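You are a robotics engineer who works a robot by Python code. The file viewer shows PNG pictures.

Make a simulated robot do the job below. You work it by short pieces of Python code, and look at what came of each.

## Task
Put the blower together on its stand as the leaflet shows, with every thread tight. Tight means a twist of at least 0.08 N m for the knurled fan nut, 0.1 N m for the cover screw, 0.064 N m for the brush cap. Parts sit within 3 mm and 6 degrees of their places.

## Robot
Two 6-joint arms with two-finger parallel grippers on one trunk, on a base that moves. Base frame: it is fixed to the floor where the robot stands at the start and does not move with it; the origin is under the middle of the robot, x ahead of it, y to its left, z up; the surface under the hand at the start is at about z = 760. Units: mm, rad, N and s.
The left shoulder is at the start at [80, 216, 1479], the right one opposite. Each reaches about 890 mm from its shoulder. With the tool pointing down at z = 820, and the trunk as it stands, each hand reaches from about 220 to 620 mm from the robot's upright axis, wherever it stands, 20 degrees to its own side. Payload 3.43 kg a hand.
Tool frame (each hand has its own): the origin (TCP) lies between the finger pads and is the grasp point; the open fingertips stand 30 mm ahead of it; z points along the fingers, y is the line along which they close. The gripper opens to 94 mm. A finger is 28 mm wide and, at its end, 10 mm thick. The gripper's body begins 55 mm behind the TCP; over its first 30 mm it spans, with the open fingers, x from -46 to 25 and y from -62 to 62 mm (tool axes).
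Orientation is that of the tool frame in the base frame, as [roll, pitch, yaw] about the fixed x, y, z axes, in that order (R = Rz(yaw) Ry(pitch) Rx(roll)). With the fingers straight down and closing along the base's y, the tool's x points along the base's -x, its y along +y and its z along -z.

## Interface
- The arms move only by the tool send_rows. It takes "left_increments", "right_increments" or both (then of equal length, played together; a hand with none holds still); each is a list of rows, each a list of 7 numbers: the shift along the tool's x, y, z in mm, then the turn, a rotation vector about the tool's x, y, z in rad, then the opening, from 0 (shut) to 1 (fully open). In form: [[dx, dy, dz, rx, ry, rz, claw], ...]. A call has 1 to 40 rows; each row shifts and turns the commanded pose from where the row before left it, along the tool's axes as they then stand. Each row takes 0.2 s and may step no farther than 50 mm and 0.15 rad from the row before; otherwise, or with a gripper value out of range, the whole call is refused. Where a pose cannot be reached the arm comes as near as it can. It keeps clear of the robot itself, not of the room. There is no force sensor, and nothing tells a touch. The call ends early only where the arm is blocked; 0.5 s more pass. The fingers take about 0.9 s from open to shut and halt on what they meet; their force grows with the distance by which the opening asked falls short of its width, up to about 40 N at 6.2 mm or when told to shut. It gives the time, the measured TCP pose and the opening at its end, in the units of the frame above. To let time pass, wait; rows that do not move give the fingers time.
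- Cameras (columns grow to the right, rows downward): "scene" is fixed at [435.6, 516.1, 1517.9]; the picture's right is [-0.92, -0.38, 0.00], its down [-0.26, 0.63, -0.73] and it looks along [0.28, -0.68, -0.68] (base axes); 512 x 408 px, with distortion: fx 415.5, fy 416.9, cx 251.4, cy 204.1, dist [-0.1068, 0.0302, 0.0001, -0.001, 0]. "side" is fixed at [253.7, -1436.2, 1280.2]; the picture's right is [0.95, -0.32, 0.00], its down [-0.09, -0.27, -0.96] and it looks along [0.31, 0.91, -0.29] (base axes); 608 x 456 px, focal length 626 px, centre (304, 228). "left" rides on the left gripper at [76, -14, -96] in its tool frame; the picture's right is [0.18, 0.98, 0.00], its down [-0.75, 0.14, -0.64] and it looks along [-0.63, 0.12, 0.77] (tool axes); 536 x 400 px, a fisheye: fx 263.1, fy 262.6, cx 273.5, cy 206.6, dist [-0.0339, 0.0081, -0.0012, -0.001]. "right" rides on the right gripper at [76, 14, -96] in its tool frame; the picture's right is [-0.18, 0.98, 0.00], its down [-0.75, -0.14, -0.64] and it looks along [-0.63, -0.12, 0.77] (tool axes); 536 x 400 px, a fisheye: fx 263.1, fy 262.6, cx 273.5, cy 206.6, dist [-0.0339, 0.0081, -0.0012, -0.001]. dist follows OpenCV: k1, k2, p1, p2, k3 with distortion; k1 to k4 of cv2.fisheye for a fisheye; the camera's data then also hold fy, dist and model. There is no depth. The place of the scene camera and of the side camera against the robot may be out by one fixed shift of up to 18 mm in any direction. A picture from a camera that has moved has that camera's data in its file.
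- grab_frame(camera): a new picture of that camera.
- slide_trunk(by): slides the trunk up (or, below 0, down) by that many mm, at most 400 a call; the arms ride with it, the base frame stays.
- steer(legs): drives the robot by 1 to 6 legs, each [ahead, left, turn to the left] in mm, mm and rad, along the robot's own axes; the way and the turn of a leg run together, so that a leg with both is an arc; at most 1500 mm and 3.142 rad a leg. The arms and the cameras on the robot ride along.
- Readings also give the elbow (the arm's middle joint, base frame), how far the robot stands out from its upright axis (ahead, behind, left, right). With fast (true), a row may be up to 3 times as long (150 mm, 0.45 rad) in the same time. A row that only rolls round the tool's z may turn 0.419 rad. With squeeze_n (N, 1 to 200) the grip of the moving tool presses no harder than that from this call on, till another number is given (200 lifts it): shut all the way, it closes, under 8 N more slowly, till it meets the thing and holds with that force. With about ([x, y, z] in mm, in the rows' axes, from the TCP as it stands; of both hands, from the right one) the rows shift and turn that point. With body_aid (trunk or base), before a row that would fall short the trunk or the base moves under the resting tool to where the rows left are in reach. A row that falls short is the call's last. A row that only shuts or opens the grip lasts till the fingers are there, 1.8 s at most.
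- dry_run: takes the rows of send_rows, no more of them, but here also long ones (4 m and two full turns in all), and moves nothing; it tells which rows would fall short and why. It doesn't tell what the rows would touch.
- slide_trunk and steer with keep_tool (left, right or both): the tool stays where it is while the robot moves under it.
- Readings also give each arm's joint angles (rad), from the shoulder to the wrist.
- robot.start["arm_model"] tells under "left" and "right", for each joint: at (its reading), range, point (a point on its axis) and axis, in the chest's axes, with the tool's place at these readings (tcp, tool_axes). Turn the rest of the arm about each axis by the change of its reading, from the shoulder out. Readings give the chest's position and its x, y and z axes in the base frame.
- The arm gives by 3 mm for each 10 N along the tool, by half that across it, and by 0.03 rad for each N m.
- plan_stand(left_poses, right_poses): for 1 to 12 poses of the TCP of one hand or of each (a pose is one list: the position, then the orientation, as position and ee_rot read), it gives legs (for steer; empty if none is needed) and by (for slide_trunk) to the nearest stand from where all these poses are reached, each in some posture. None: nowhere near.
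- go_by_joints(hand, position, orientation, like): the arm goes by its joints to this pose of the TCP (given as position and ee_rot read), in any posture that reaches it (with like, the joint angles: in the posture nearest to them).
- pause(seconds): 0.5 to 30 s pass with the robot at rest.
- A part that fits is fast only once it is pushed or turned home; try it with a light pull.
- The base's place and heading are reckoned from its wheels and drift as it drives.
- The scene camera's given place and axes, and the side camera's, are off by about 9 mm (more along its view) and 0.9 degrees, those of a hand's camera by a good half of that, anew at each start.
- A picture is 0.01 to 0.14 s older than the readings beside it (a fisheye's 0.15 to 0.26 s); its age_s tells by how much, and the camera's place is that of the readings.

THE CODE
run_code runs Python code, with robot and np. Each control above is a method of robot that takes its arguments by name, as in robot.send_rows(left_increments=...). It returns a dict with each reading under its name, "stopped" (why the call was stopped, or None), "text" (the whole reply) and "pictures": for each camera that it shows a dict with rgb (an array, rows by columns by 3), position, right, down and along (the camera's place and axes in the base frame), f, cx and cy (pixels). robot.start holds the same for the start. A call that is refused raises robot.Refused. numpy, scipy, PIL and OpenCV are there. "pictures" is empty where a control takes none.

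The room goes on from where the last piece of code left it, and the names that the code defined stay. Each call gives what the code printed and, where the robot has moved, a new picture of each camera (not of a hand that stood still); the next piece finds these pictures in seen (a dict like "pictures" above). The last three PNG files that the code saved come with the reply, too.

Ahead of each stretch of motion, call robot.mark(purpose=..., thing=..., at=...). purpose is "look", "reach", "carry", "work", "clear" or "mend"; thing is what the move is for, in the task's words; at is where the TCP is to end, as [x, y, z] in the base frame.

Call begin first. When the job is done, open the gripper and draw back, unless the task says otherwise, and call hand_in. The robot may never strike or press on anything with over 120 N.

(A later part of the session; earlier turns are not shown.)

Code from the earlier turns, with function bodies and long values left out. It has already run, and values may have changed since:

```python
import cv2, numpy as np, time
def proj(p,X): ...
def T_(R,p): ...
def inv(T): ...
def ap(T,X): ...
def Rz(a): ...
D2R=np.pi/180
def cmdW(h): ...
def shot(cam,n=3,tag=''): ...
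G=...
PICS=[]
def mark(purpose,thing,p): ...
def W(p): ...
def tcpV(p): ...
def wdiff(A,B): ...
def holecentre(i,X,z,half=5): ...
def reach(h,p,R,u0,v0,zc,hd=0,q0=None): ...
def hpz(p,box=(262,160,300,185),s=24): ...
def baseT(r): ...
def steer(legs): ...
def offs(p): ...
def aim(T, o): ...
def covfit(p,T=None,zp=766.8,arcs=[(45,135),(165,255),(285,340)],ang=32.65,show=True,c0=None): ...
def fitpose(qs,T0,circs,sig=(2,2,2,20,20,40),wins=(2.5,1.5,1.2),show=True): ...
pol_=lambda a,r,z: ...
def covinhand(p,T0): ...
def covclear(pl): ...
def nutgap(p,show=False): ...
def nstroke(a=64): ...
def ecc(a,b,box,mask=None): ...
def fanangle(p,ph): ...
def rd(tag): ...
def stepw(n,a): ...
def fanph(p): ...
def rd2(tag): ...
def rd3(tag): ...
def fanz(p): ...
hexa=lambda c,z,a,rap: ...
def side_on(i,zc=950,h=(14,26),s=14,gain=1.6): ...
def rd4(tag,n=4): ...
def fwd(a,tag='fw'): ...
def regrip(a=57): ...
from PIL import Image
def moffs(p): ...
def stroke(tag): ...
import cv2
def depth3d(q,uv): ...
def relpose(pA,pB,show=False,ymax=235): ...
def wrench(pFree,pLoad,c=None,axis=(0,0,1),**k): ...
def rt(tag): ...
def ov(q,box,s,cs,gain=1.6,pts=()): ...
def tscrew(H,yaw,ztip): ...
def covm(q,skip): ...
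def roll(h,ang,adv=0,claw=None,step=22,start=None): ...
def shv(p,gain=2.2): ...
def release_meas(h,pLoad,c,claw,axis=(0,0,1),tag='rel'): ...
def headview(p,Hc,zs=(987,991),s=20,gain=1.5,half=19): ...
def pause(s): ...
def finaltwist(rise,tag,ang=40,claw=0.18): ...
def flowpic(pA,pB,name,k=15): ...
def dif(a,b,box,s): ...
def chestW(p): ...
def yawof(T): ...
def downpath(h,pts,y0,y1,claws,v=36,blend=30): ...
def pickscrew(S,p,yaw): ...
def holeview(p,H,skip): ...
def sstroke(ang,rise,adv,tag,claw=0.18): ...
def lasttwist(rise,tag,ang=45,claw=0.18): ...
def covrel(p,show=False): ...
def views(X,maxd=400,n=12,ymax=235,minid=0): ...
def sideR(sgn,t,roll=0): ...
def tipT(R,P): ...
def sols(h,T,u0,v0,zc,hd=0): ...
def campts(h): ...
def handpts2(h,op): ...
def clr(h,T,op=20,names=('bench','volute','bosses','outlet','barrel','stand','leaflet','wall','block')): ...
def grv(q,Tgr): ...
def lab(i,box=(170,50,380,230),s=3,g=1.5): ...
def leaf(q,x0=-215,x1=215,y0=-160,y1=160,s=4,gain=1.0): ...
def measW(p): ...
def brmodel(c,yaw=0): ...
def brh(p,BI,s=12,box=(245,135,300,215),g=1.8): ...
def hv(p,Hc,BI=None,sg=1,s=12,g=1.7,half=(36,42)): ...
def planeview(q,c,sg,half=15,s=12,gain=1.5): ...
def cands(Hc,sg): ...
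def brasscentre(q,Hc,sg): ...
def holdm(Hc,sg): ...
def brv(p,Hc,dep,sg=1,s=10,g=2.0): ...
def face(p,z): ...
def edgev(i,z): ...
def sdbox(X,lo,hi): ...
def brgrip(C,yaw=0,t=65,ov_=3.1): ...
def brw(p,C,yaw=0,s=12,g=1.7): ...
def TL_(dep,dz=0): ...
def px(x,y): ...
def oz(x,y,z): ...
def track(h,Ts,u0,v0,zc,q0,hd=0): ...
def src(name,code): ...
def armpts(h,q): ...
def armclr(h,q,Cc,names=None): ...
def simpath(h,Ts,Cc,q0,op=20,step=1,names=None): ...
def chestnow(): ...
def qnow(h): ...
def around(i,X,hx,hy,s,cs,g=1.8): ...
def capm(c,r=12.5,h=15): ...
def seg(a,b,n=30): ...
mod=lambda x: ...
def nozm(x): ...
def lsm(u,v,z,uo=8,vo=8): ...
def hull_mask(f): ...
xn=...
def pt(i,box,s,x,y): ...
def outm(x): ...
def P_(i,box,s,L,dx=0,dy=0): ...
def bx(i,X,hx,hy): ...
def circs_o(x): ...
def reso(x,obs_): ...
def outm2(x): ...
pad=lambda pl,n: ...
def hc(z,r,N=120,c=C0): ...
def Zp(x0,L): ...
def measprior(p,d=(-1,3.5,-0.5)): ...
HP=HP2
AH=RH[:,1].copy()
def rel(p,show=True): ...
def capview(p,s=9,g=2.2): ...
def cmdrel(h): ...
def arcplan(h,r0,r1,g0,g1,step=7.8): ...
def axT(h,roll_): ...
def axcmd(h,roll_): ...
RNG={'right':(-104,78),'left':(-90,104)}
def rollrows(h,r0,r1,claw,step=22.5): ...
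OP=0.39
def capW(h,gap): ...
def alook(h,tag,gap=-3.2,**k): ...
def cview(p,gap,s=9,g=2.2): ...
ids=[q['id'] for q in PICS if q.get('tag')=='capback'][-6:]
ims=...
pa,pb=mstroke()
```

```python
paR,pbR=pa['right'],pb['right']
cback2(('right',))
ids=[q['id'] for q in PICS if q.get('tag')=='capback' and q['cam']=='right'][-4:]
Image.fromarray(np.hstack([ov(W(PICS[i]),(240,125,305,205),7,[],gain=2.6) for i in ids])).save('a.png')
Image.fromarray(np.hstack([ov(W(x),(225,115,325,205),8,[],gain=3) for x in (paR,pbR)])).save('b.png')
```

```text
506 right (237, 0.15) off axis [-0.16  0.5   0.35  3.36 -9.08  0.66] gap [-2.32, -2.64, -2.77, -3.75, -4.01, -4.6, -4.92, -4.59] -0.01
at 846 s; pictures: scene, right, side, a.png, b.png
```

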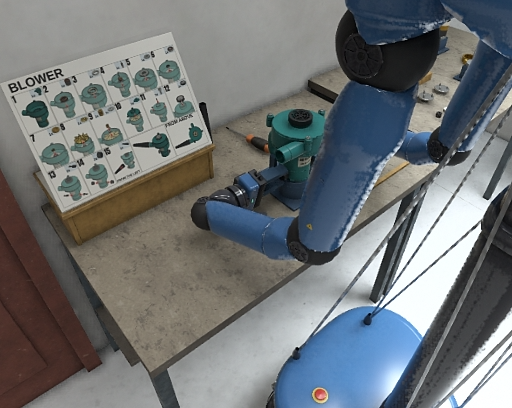

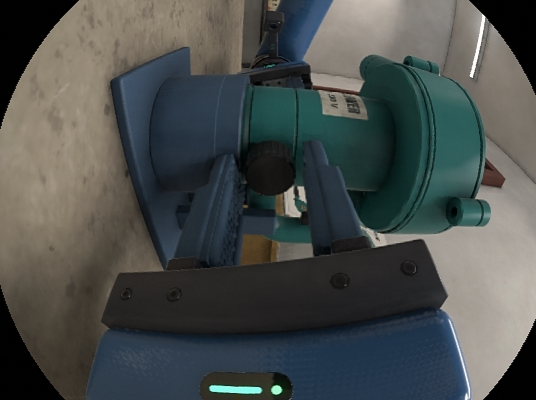

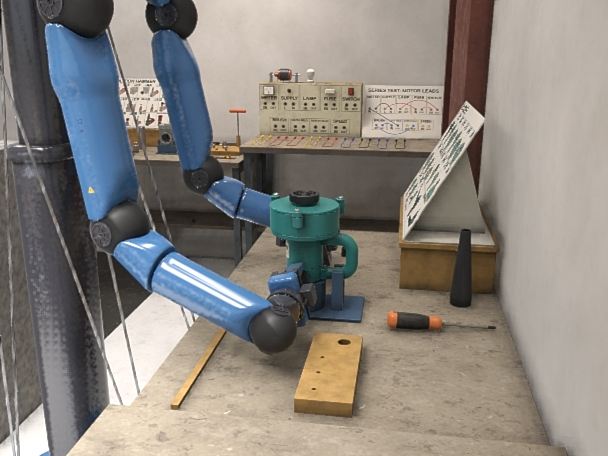

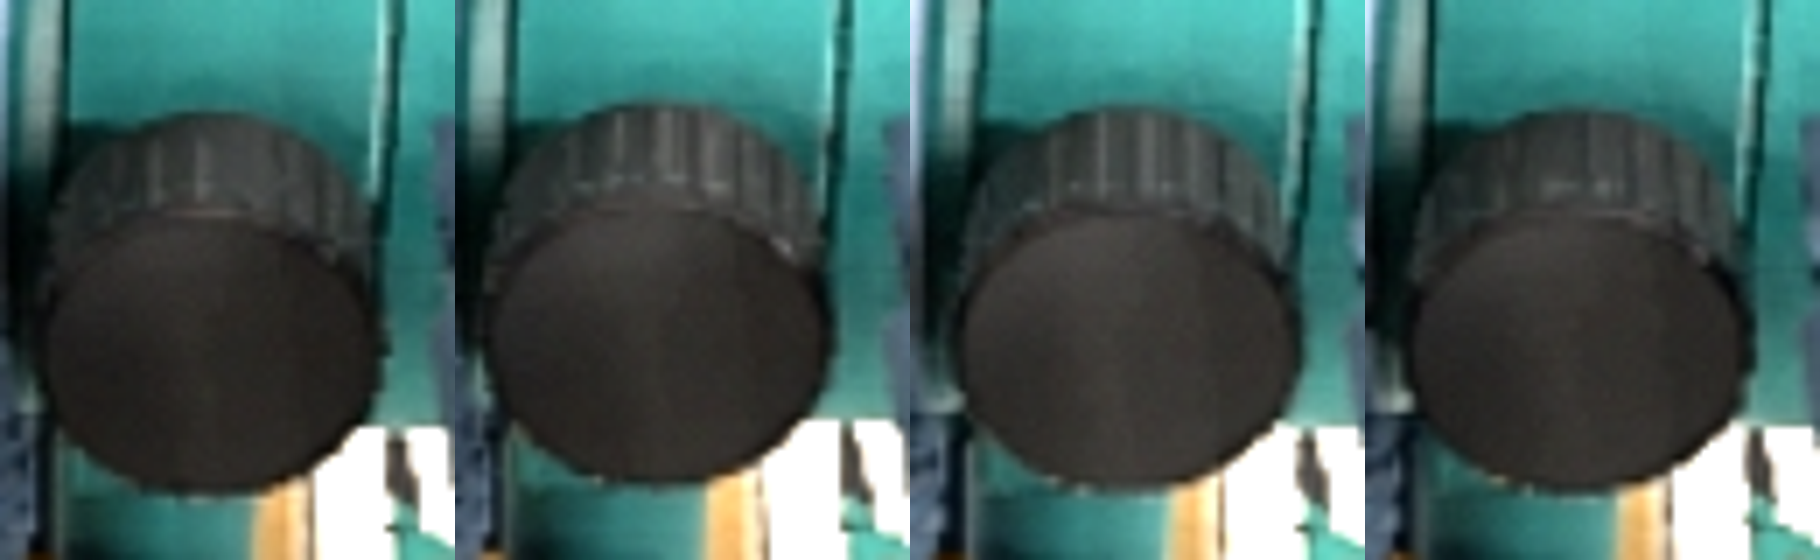

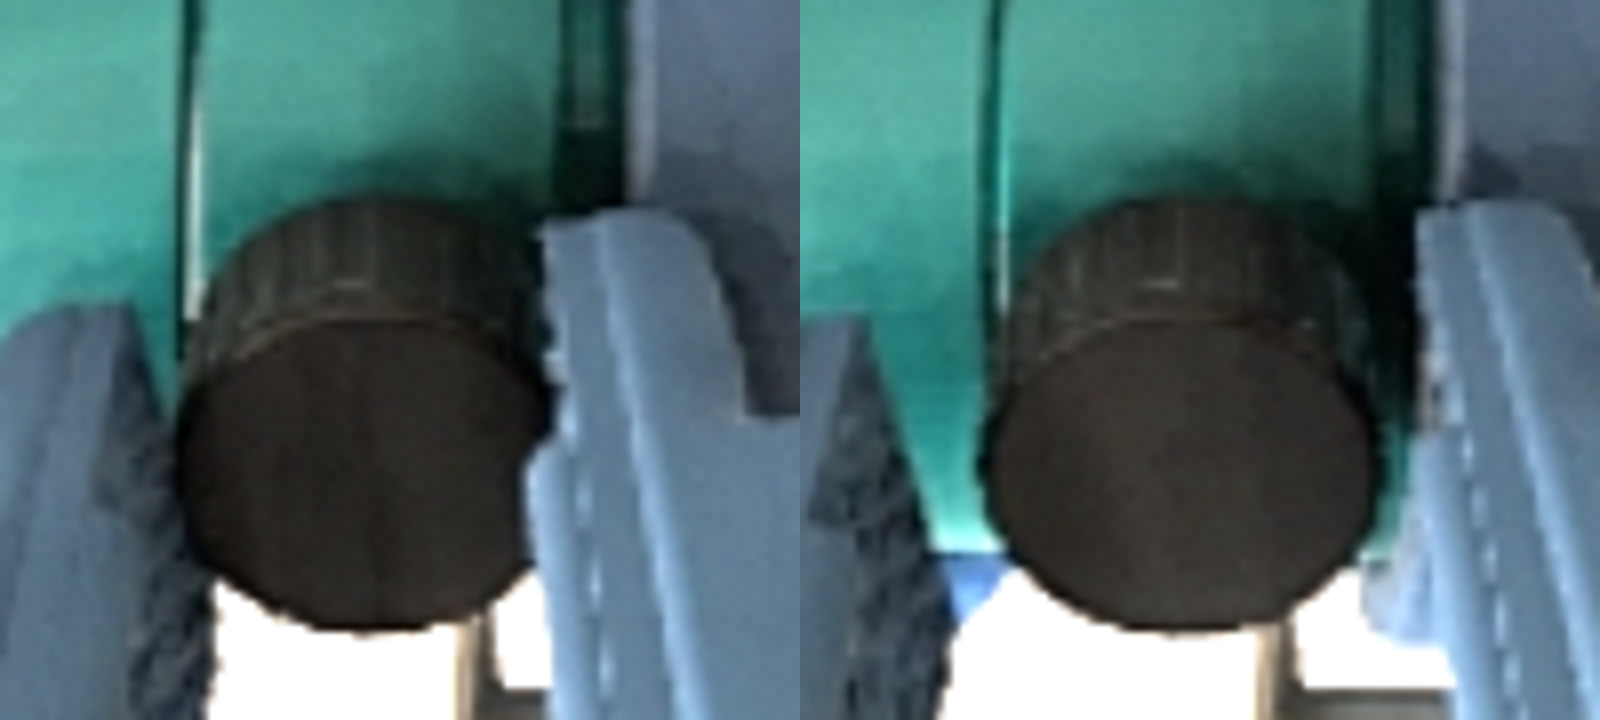

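```python
h='right'; r0=RNG[h][0]
both({h:[(cmdW(h),0.0)]},3,squeeze_n=14)
seqR=[(0,shot(h,n=6,tag='tw0'))]
for a in (3,6,9):
    both({h:[(axcmd(h,r0+a),0.0)]},3); seqR.append((a,shot(h,n=6,tag='tw'))); print(a,G['r']['right_grip_width'],G['r']['right_joint angles'])
def strip_(p,roll_,gap):
    q=toolcam(p); T=inv(tcpV(p))@capW(p['cam'],gap); x=T[:3,:3].T@np.array([1,0,0.]); T=T@T_(Rz(np.arctan2(x[1],x[0])),[0,0,0])
    a=np.arange(-60,60,0.25)*D2R; z=np.arange(1,16,0.25); X=np.stack([13.9*np.cos(a)[None]+0*z[:,None],13.9*np.sin(a)[None]+0*z[:,None],z[:,None]+0*a[None]],-1)
    uv=np.array(proj(q,ap(T,X.reshape(-1,3)))).reshape(len(z),len(a),2).astype(np.float32); return cv2.remap(p['f32'].mean(2).astype(np.float32),uv[...,0],uv[...,1],cv2.INTER_CUBIC)
aloc(seqR[0][1],r0,-4.7); T0=tcpV(seqR[0][1]); ims=[]
for k,(a,x) in enumerate(seqR):
    y=dict(x); y['T']=seqR[0][1]['T']; S=strip_(y,r0,-4.7); ims.append(np.clip((S-15)*7,0,255))
    if k: aloc(x,r0+a,-4.7); print(); relp(seqR[k-1][1],x)
Image.fromarray(np.vstack(ims).astype(np.uint8)).resize((1440,4*60*3),Image.BICUBIC).save('a.png')
Image.fromarray(np.hstack([ov(W(x),(240,125,305,205),7,[],gain=2.8) for a,x in seqR])).save('b.png')
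```

```text
3 27.0 [0.265, 0.04, 0.0, 1.216, 1.492, -1.801, -0.527]
6 27.0 [0.265, 0.038, 0.0, 1.218, 1.492, -1.798, -0.473]
9 27.1 [0.265, 0.042, 0.0, 1.21, 1.496, -1.801, -0.426]
   507 right (245, 0.15) off axis [-0.22 -0.18 -0.53  4.65 -4.44  3.84]    508 right (248, 0.17) off axis [  0.37  -0.13  -0.27  -0.34 -10.18   3.57] 
right tool shift [-0.57  0.08  0.13] rot [ 4.54  0.41 45.49] +-0.47 n 238 sd 0.32
   509 right (241, 0.15) off axis [  0.85  -0.18  -0.04  -0.55 -13.63   1.99] 
right tool shift [-0.38 -0.06  0.05] rot [-0.99 -2.94 48.25] +-0.35 n 257 sd 0.27
   510 right (256, 0.17) off axis [  1.19  -0.1   -0.27   3.6  -11.26   3.3 ] 
right tool shift [-0.19 -0.22  0.12] rot [-3.39 -0.26 53.63] +-0.44 n 268 sd 0.32
at 851 s; pictures: scene, right, side, a.png, b.png
```

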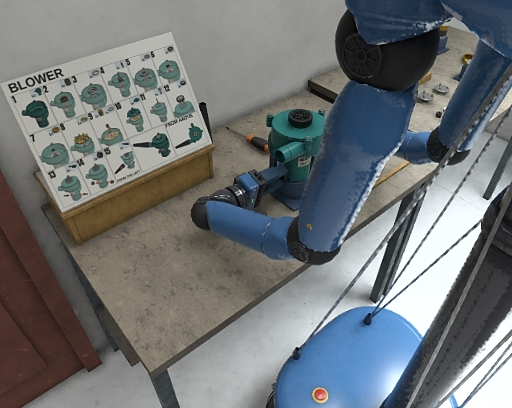

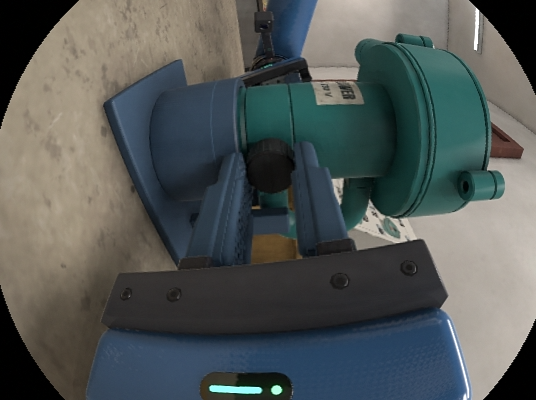

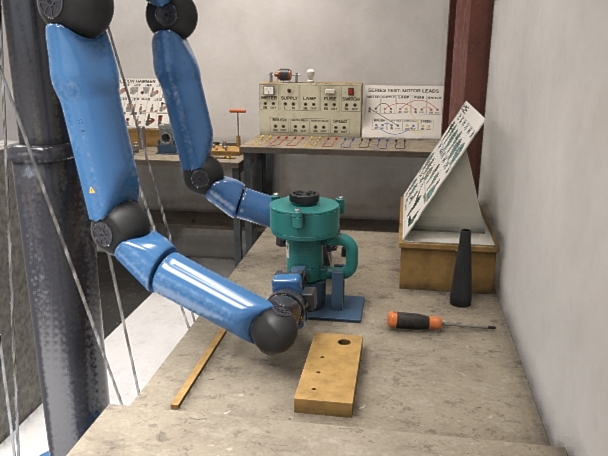

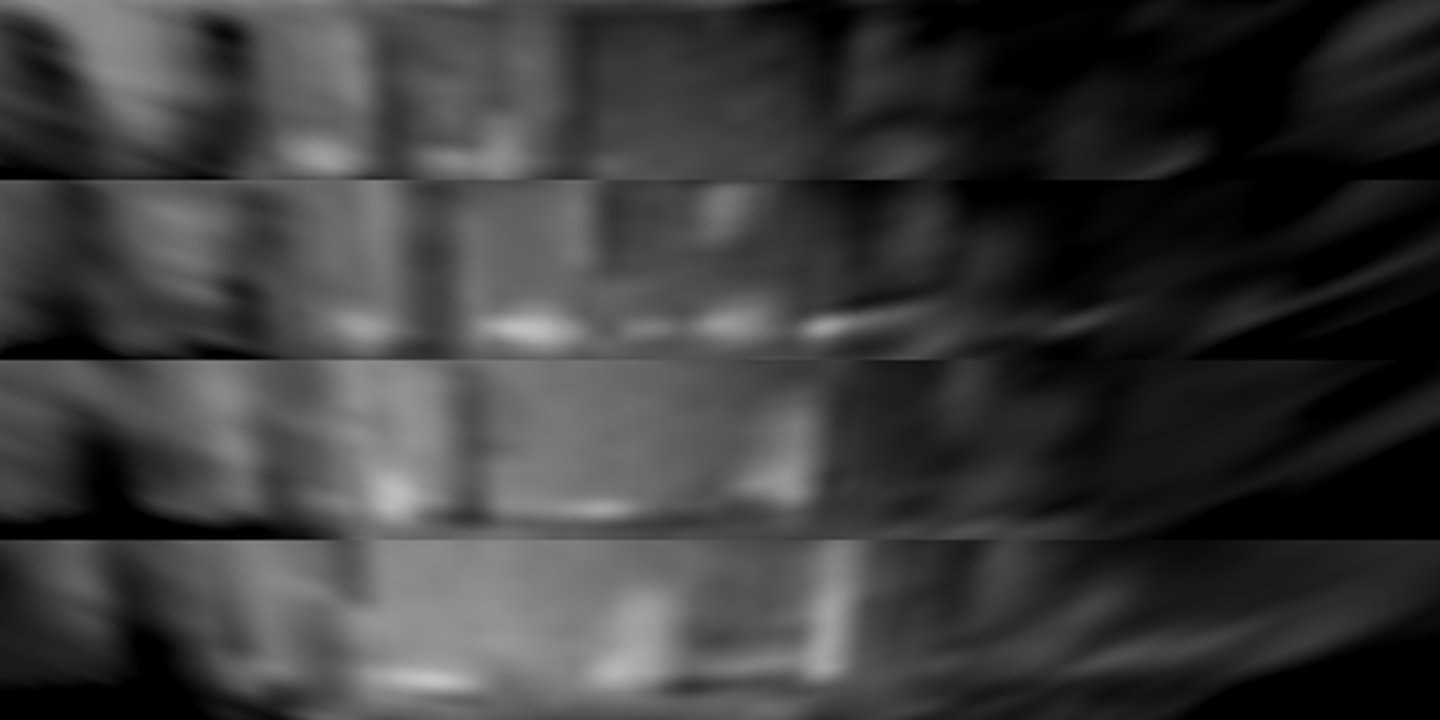

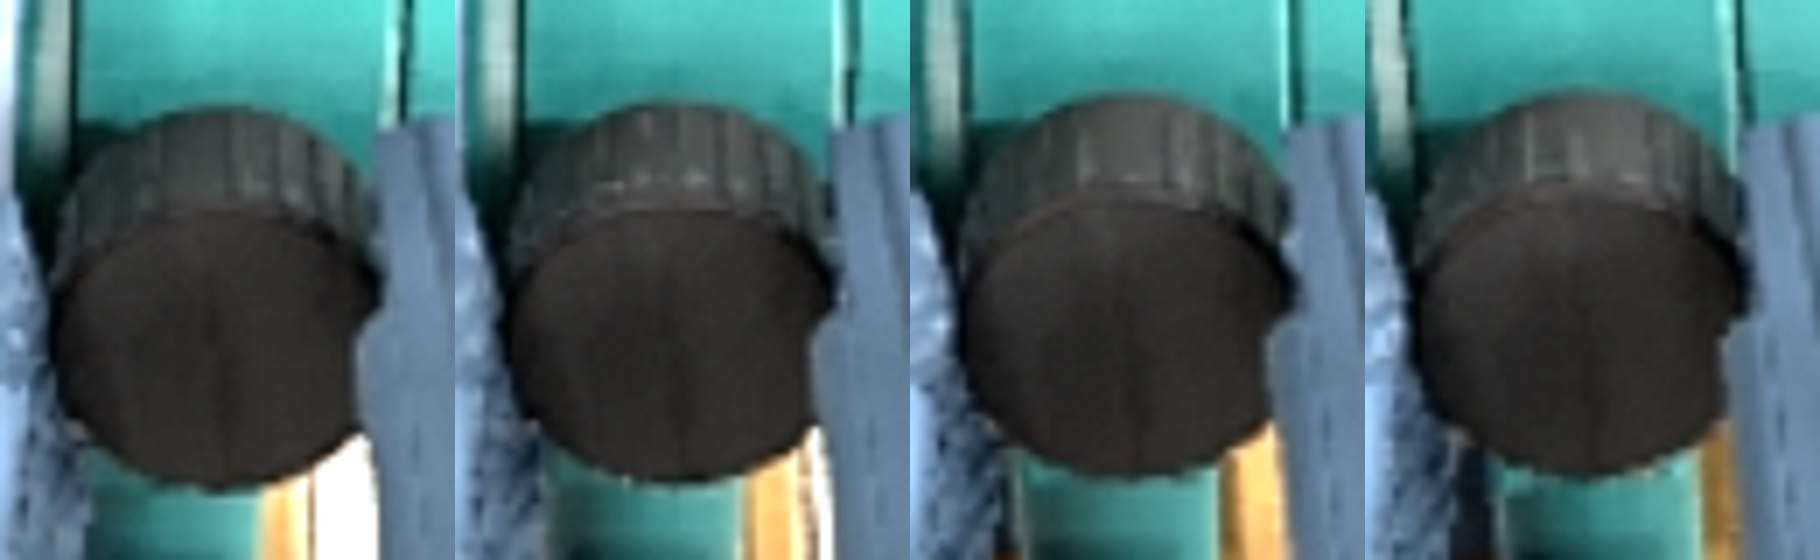

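```python
mark('clear','brush cap',axT('right',r0+9)[:3,3]-AH*30)
both({h:[(cmdW(h),OP)]},3,squeeze_n=200); x=shot(h,n=6,tag='twrel'); relp(seqR[-1][1],x)
ROLL={'right':r0+9,'left':RNG['left'][1]}
pLo=shot('left',n=6,tag='outletL'); T0=axT('left',ROLL['left']); print(hloc2(pLo,T0,capcirc(inv(T0)@capW('left',-5.4))),wdiff(tcpV(pLo),T0).round(2))
Image.fromarray(hshow(pLo,3,1.8)).save('a.png')
xn,En=silfit([W(PICS[i]) for i in (465,466,424,102)],nozm,xn,np.array([3,3,2,15,4,2.]),wins=(2.5,1.5,1.2),n=120,masks=[lambda E:(E[:,1]<300)&(E[:,0]>20),lambda E:(E[:,1]<200)&(E[:,0]>30),None,None])
Image.fromarray(np.hstack([ov(W(PICS[i]),(0,70,200,350),4,[nozm(xn)],gain=2) for i in (465,466)])).save('b.png')
```

```text
right tool shift [0.42 0.95 0.57] rot [7.58 1.22 7.04] +-0.17 n 260 sd 0.17
(191, 0.16) [ 0.35  0.17  2.   13.13 -6.72  0.27]
[318.34  67.65  21.51  37.95 159.02   9.65] sd [0.08 0.06 0.05 0.69 0.17 0.13] [(34, 0.53), (25, 0.36), (120, 0.51), (120, 0.42)]
at 853 s; pictures: scene, right, side, a.png, b.png
```

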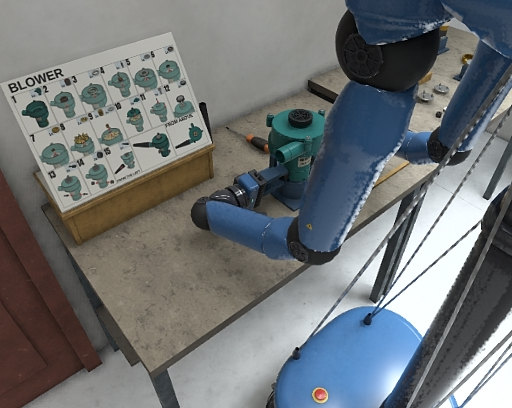

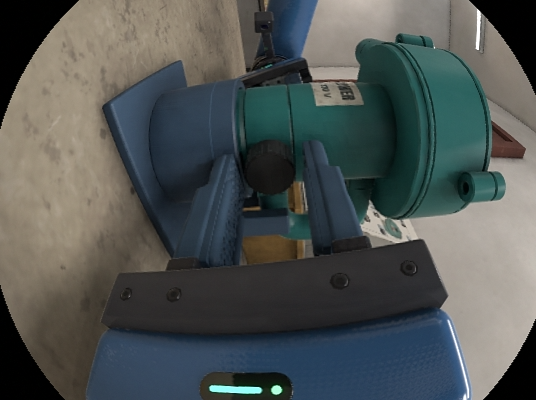

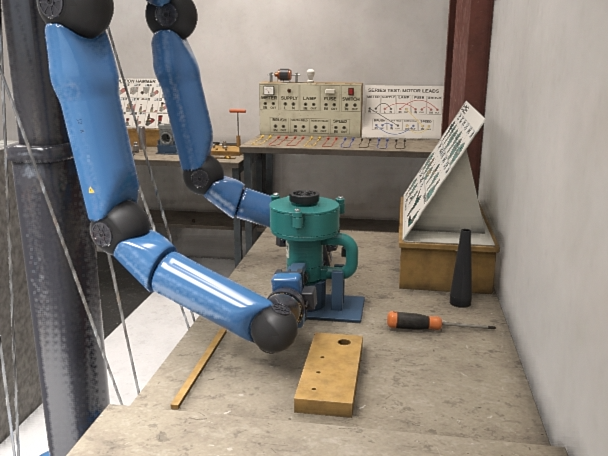

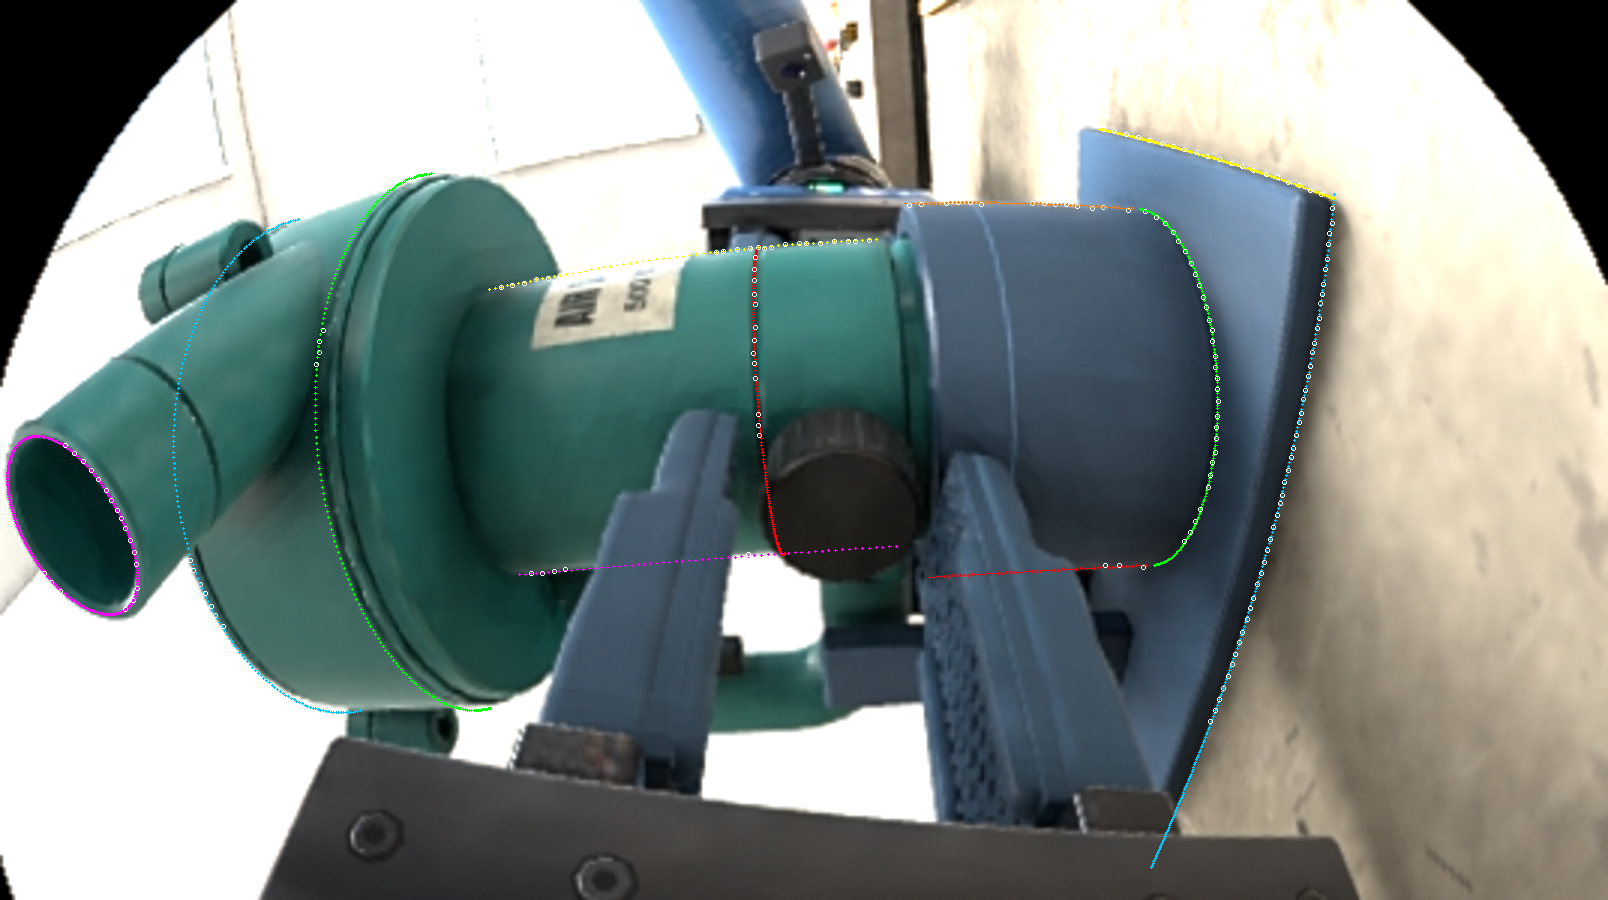

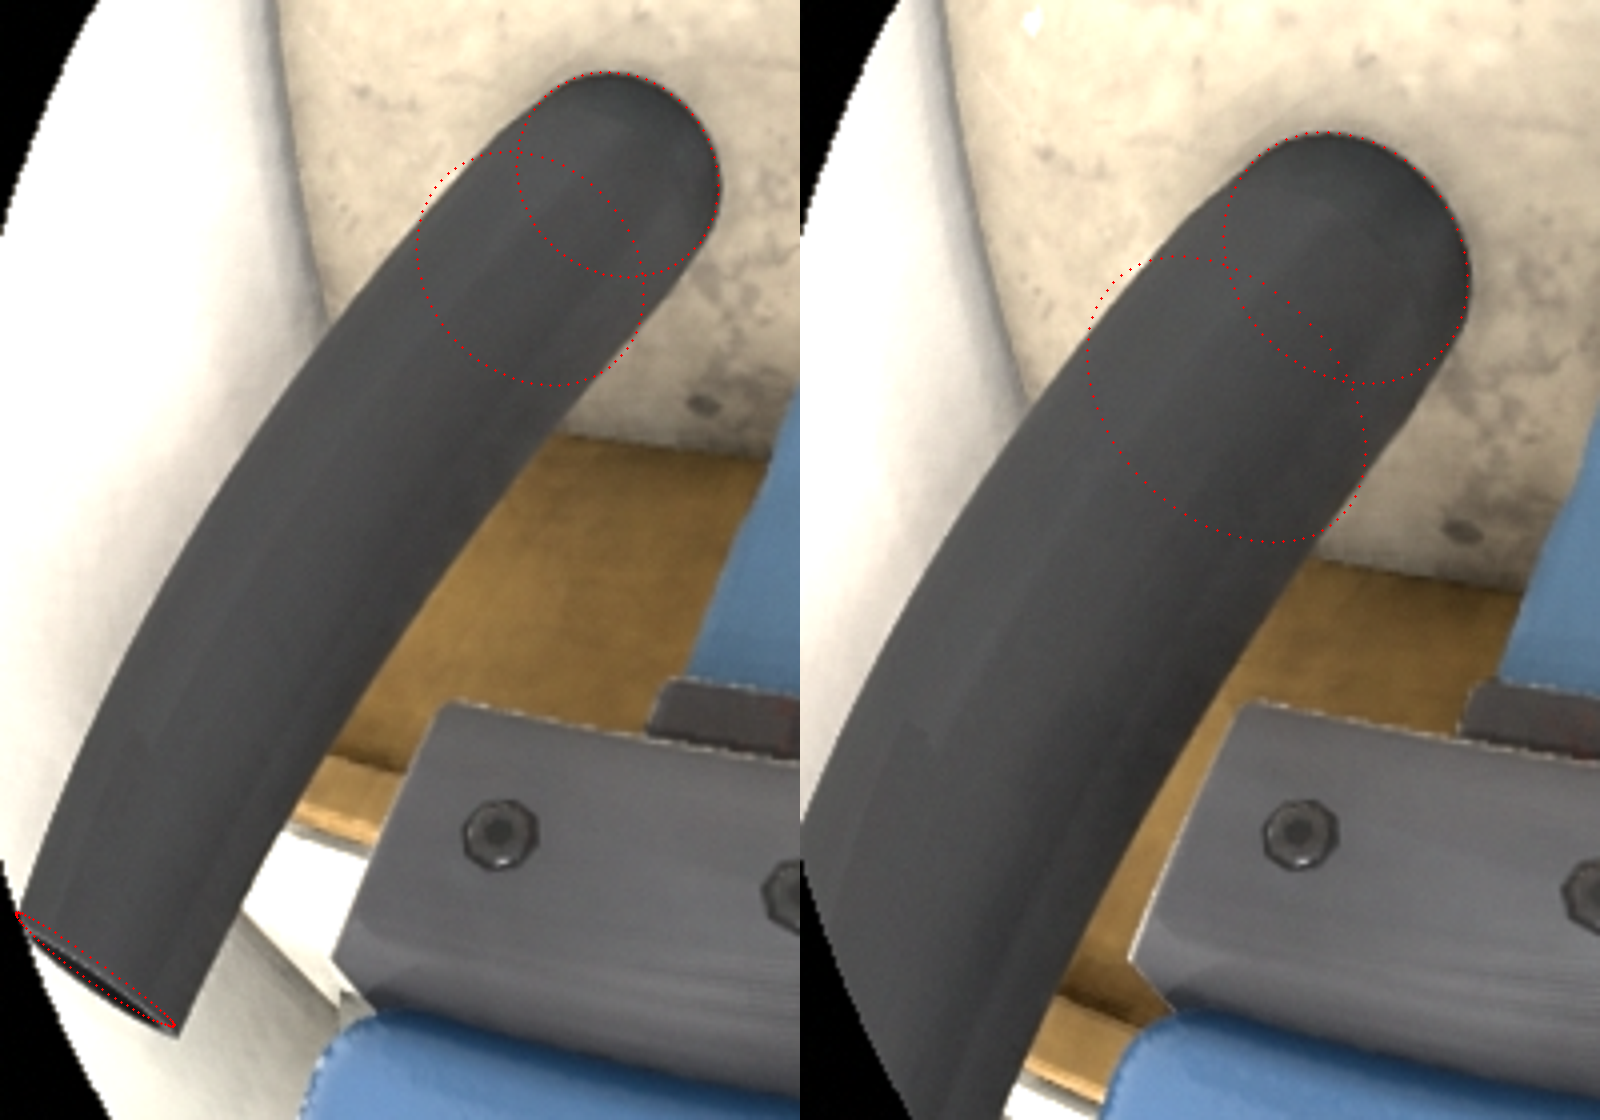

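```python
src('libO','''
def refit(ps,T0s,Ks,P0,free=('cx','cy','tx','ty','yaw'),wins=(5,3,1.5,1),sigs=None,names=HF):
    P=dict(P0); Ts={p['id']:T for p,T in zip(ps,T0s)}; pri={p['id']:(T,np.array(sigs[k] if sigs else (1.2,1.2,1.2,5,8,5.))) for k,(p,T) in enumerate(zip(ps,T0s))}
    ms={p['id']:handmask(p,p['r'][p['cam']+'_grip_width'],K) for p,K in zip(ps,Ks)}
    for w in wins:
        ob={p['id']:hdetect(p,Ts[p['id']],P,w,ms[p['id']],names) for p in ps}; P,Ts=hbundle(ob,pri,P0,free=free,show=2 if w==wins[-1] else 0)
    for p in ps: p['T']=Ts[p['id']]@G['HE'][p['cam']]; p['hobs']=ob[p['id']]
    return P
def hshow(p,s=3,g=2.0,extra=[],P=None):
    q=W(p); return dots(q,(0,0,536,300),s,[feat(n,P or HP,q['position']) for n,E in p['hobs']]+extra,[E for n,E in p['hobs']],g)
''')
HSIG.update(tx=15,ty=15,cx=2,cy=2,yaw=1.5)
xR=x; T0s=[axT('right',ROLL['right']),axT('left',ROLL['left'])]
HP3=refit([xR,pLo],T0s,[capcirc(inv(T0s[0])@capW('right',-5)),capcirc(inv(T0s[1])@capW('left',-5.4))],HP)
Image.fromarray(np.vstack([hshow(xR,3,1.8,P=HP3),hshow(pLo,3,1.8,P=HP3)])).save('a.png')
```

```text
511 s1 16 0.42/0.42 | 511 s2 44 -0.22/0.22 | 511 s3 36 0.10/0.25 | 511 b_1 10 -0.37/0.39 | 511 b_-1 31 0.08/0.37 | 511 v_-1 11 0.12/0.33 | 511 c_-1 17 0.03/0.15 | 511 cb 28 -0.05/0.14 | 511 pv0 35 0.02/0.08 | 511 pu0 21 0.01/0.06 | 511 os 7 -0.12/0.25 | 
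512 s1 10 0.14/0.19 | 512 s2 31 -0.59/0.61 | 512 s3 7 0.62/0.62 | 512 b_1 31 -0.16/0.44 | 512 b_-1 5 -0.28/0.28 | 512 v_1 11 0.13/0.15 | 512 c_1 16 0.06/0.27 | 512 c_-1 3 -0.12/0.23 | 512 cb 32 0.09/0.18 | 512 pv1 44 0.08/0.09 | 512 pu0 20 0.09/0.12 | 512 os 7 -0.14/0.32 | 512 oi 18 0.07/0.16 | 
{'cx': np.float64(0.31), 'cy': np.float64(-0.13), 'tx': np.float64(-2.24), 'ty': np.float64(1.38), 'yaw': np.float64(-1.07)}
511 d [ 0.53  0.1   0.78 -2.68 -4.66  2.41] sd [0.13 0.08 0.23 2.96 1.16 1.31]
512 d [ -0.23   0.43   2.91  22.37 -10.62   4.25] sd [0.13 0.09 0.22 2.96 1.09 1.25]
at 853 s; pictures: a.png
```

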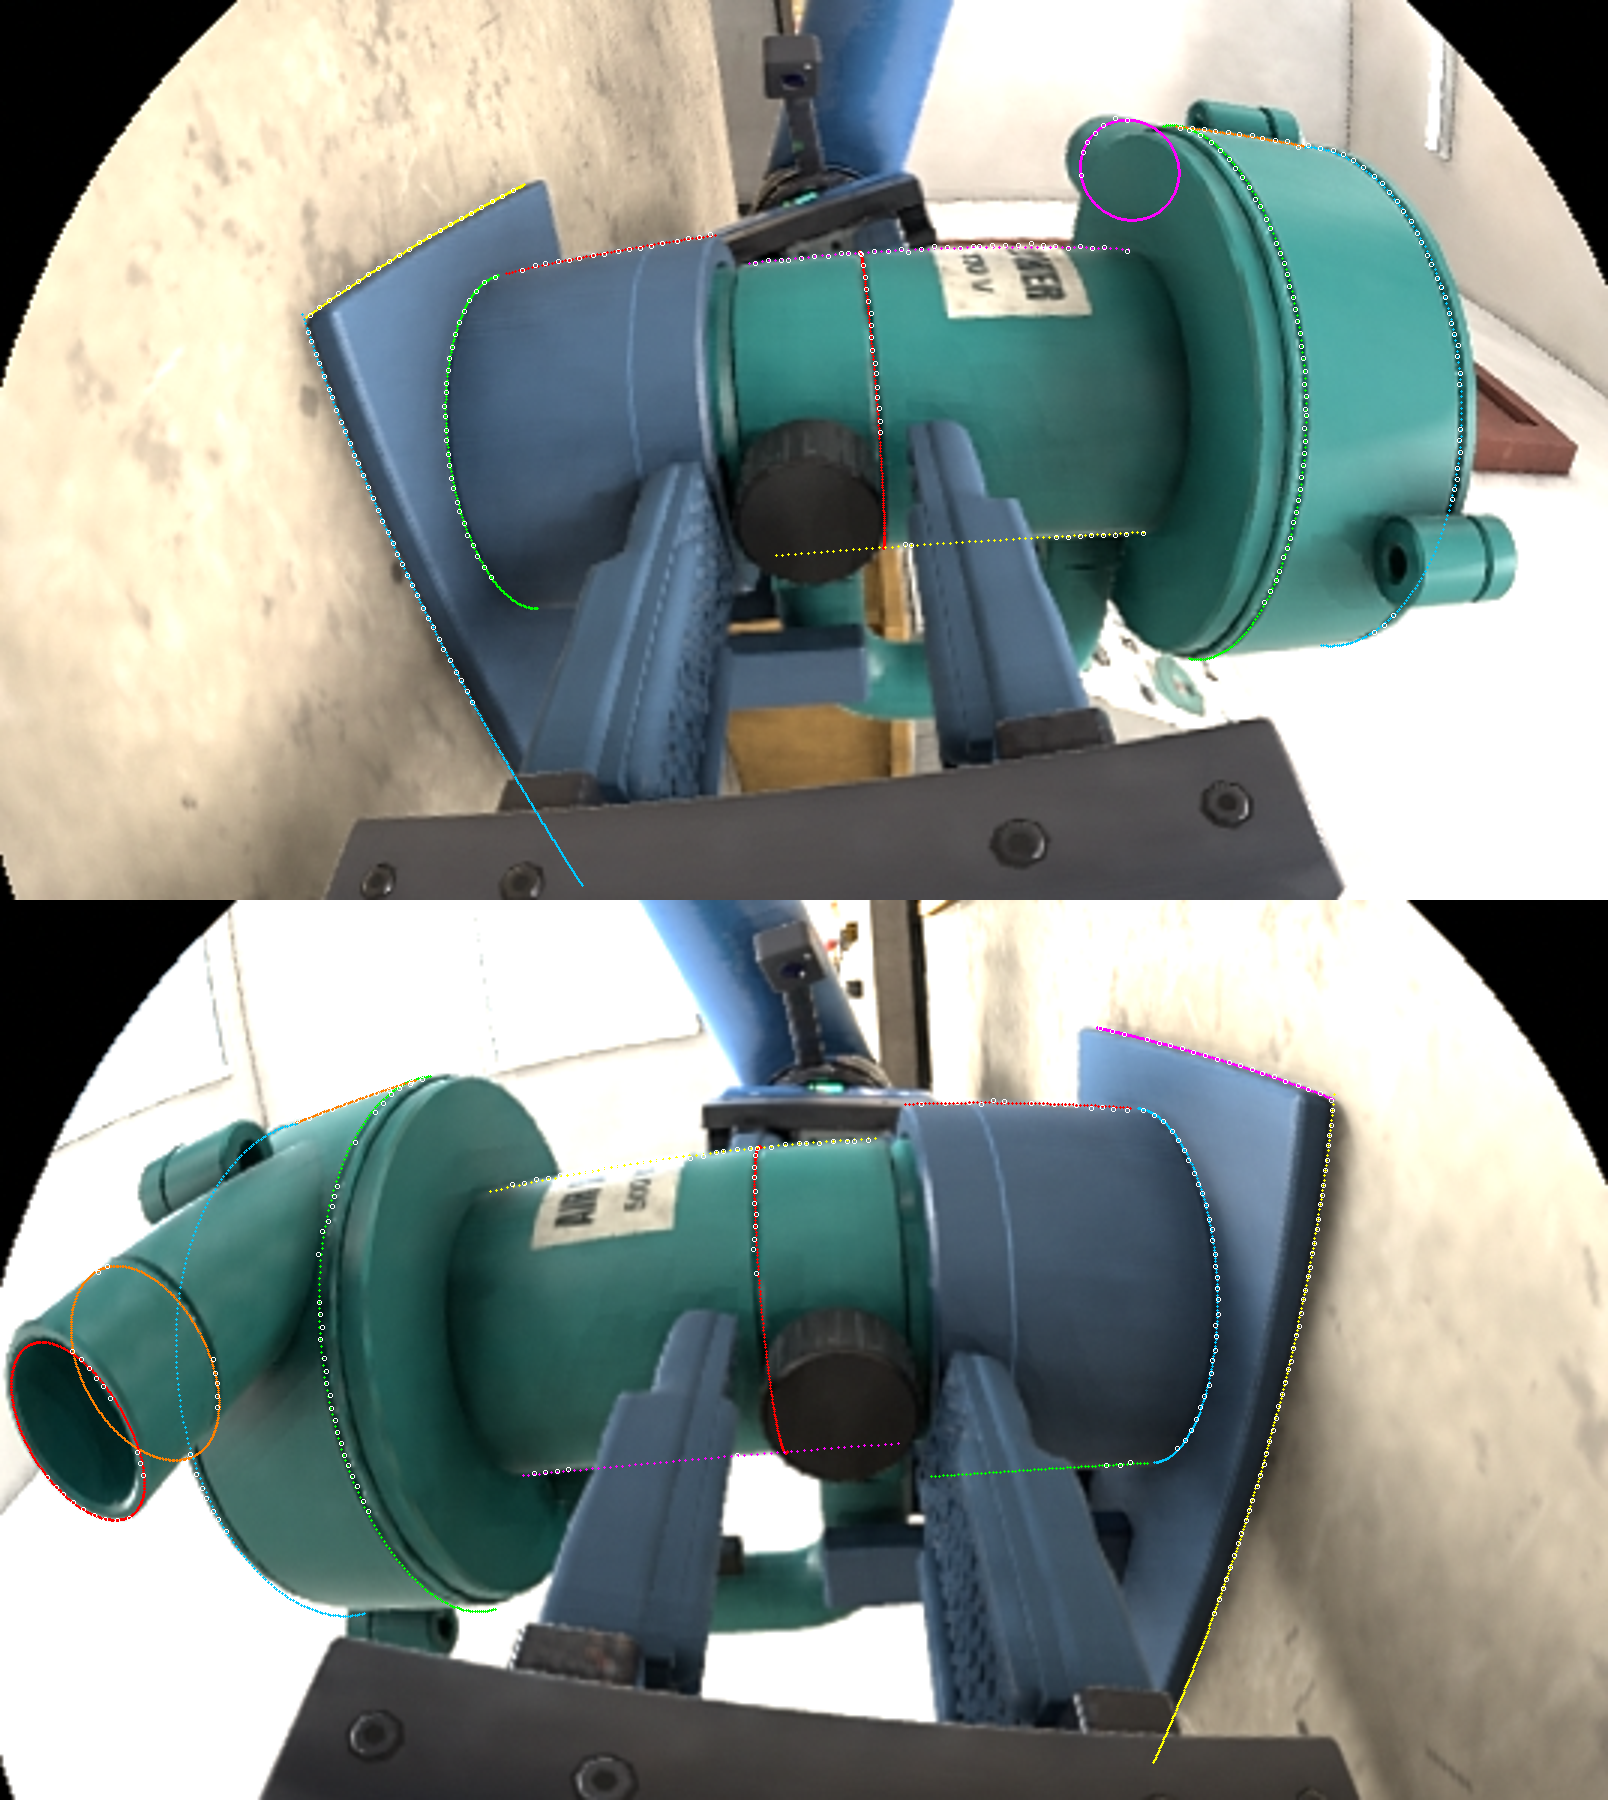

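```python
Image.fromarray(ov(W(pLo),(0,40,200,250),8,[feat(n,HP3,W(pLo)['position']) for n in ('s2','s3','oi','os')],gain=2.2)).save('a.png')
```

```text
at 853 s; pictures: a.png
```

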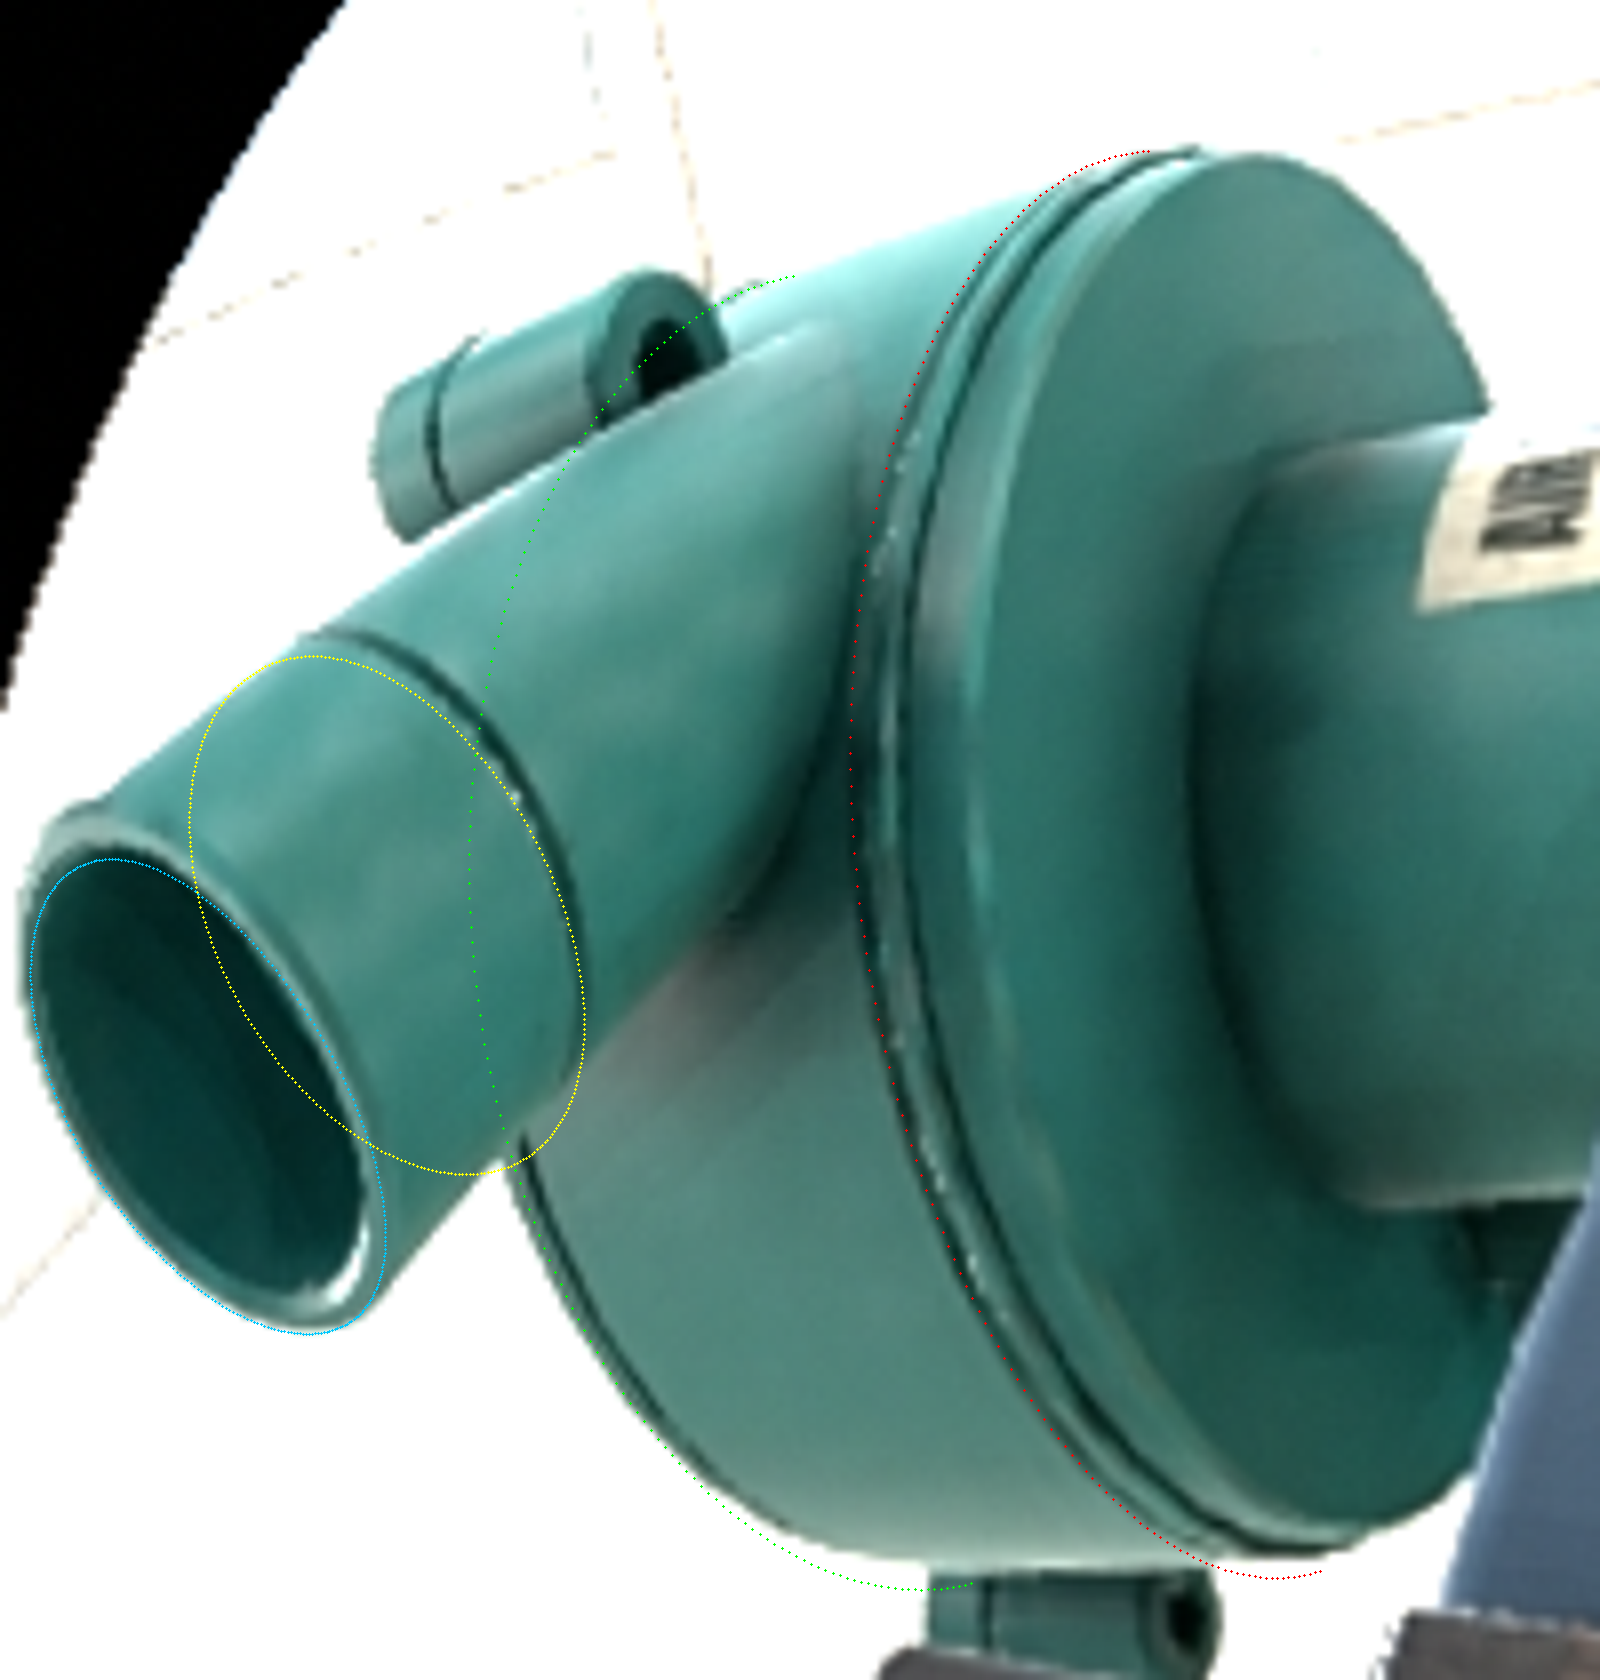

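```python
_feat0=feat
src('libP','''
def feat(n,P,cam):
    if n[:2]=='o_':
        H=HT(P); c=ap(inv(H),cam); d=np.array([c[0]-P['ou'],c[2]-P['oz']]); a=np.arctan2(d[1],d[0])+int(n[2:])*np.arccos(min(1,P['ors']/np.linalg.norm(d)))
        return ap(H,np.c_[np.full(60,P['ou']+P['ors']*np.cos(a)),np.linspace(62,P['oe']-1.5,60),np.full(60,P['oz']+P['ors']*np.sin(a))])
    return _feat0(n,P,cam)
''')
Z8=lambda L:[(x/8-0.5,40+y/8-0.5) for x,y in L]
manL={'s2':[(868,900),(885,1030),(920,1170),(970,1290),(1030,1400),(1110,1495),(1190,1550)],'s3':[(524,1140),(545,1220),(600,1330),(660,1420),(720,1488),(780,1530)],
'v_a':[(850,1553),(885,1557),(920,1560)],'v_b':[(830,262),(930,228),(1020,195)],'os':[(350,635),(420,668),(490,745),(550,850),(578,930)],
'oi':[(100,845),(50,890),(33,970),(60,1090),(140,1210),(240,1287),(300,1295),(352,1260),(366,1180),(335,1065),(270,960),(180,875),(110,845)],'o_a':[(120,785),(290,645),(400,565),(560,460)],'o_b':[(390,1285),(440,1230),(490,1175)]}
q=W(pLo); obL=[(n,E) for n,E in pLo['hobs'] if n in('s1','b_1','b_-1','c_1','c_-1','cb','pv1','pu0')]
for n,L in manL.items():
    E=snap(pLo,n,Z8(L),step=3,win=1.0)
    if n[1]=='_': n=min((n[:2]+'1',n[:2]+'-1'),key=lambda m:np.abs(curvedist(q,feat(m,HP,q['position']),E)).mean())
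    obL.append((n,E))
pri={xR['id']:(T0s[0],np.array([1.2,1.2,1.2,5,8,5.])),pLo['id']:(T0s[1],np.array([1.2,1.2,1.2,5,8,5.]))}
HP3,Ts=hbundle({xR['id']:xR['hobs'],pLo['id']:obL},pri,HP,free=('cx','cy','tx','ty','yaw','ou','oe','oz','ori','os','ors'),show=2)
pLo['T']=Ts[pLo['id']]@G['HE']['left']; pLo['hobs']=obL
Image.fromarray(dots(W(pLo),(0,40,200,250),8,[feat(n,HP3,W(pLo)['position']) for n,E in obL],[E for n,E in obL],2.0)).save('a.png')
print(ap(HT(HP3),[HP3['ou'],HP3['oe'],HP3['oz']]),ap(HT(HP),[HP['ou'],HP['oe'],HP['oz']]))
```

```text
511 s1 16 0.30/0.30 | 511 s2 44 -0.17/0.18 | 511 s3 36 0.09/0.25 | 511 b_1 10 -0.45/0.48 | 511 b_-1 31 0.11/0.38 | 511 v_-1 11 0.10/0.33 | 511 c_-1 17 0.10/0.14 | 511 cb 28 -0.05/0.16 | 511 pv0 35 0.04/0.08 | 511 pu0 21 -0.01/0.04 | 511 os 7 -0.05/0.18 | 
512 s1 10 0.18/0.28 | 512 b_1 31 -0.22/0.28 | 512 b_-1 5 0.55/0.55 | 512 c_1 16 0.04/0.27 | 512 c_-1 3 -0.35/0.35 | 512 cb 32 0.25/0.28 | 512 pv1 44 0.11/0.11 | 512 pu0 20 0.08/0.11 | 512 s2 28 -0.02/0.08 | 512 s3 17 -0.06/0.16 | 512 v_-1 1 -1.83/1.83 | 512 v_1 8 0.04/0.05 | 512 os 16 -0.03/0.17 | 512 oi 24 0.07/0.23 | 512 o_-1 18 0.23/0.37 | 512 o_1 6 0.09/0.09 | 
{'cx': np.float64(0.48), 'cy': np.float64(0.24), 'tx': np.float64(6.5), 'ty': np.float64(1.5), 'yaw': np.float64(-0.64), 'ou': np.float64(-45.85), 'oe': np.float64(104.81), 'oz': np.float64(950.1), 'ori': np.float64(14.6), 'os': np.float64(19.55), 'ors': np.float64(17.51)}
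511 d [ 0.77  0.24  0.07  4.9  -3.81  4.26] sd [0.13 0.09 0.23 3.14 1.16 1.32]
512 d [-0.11  0.8   2.37 12.4  -9.94  3.1 ] sd [0.13 0.09 0.22 2.98 1.09 1.24]
[-44.03 104.85 950.85] [-43.29 105.36 950.54]
at 853 s; pictures: a.png
```

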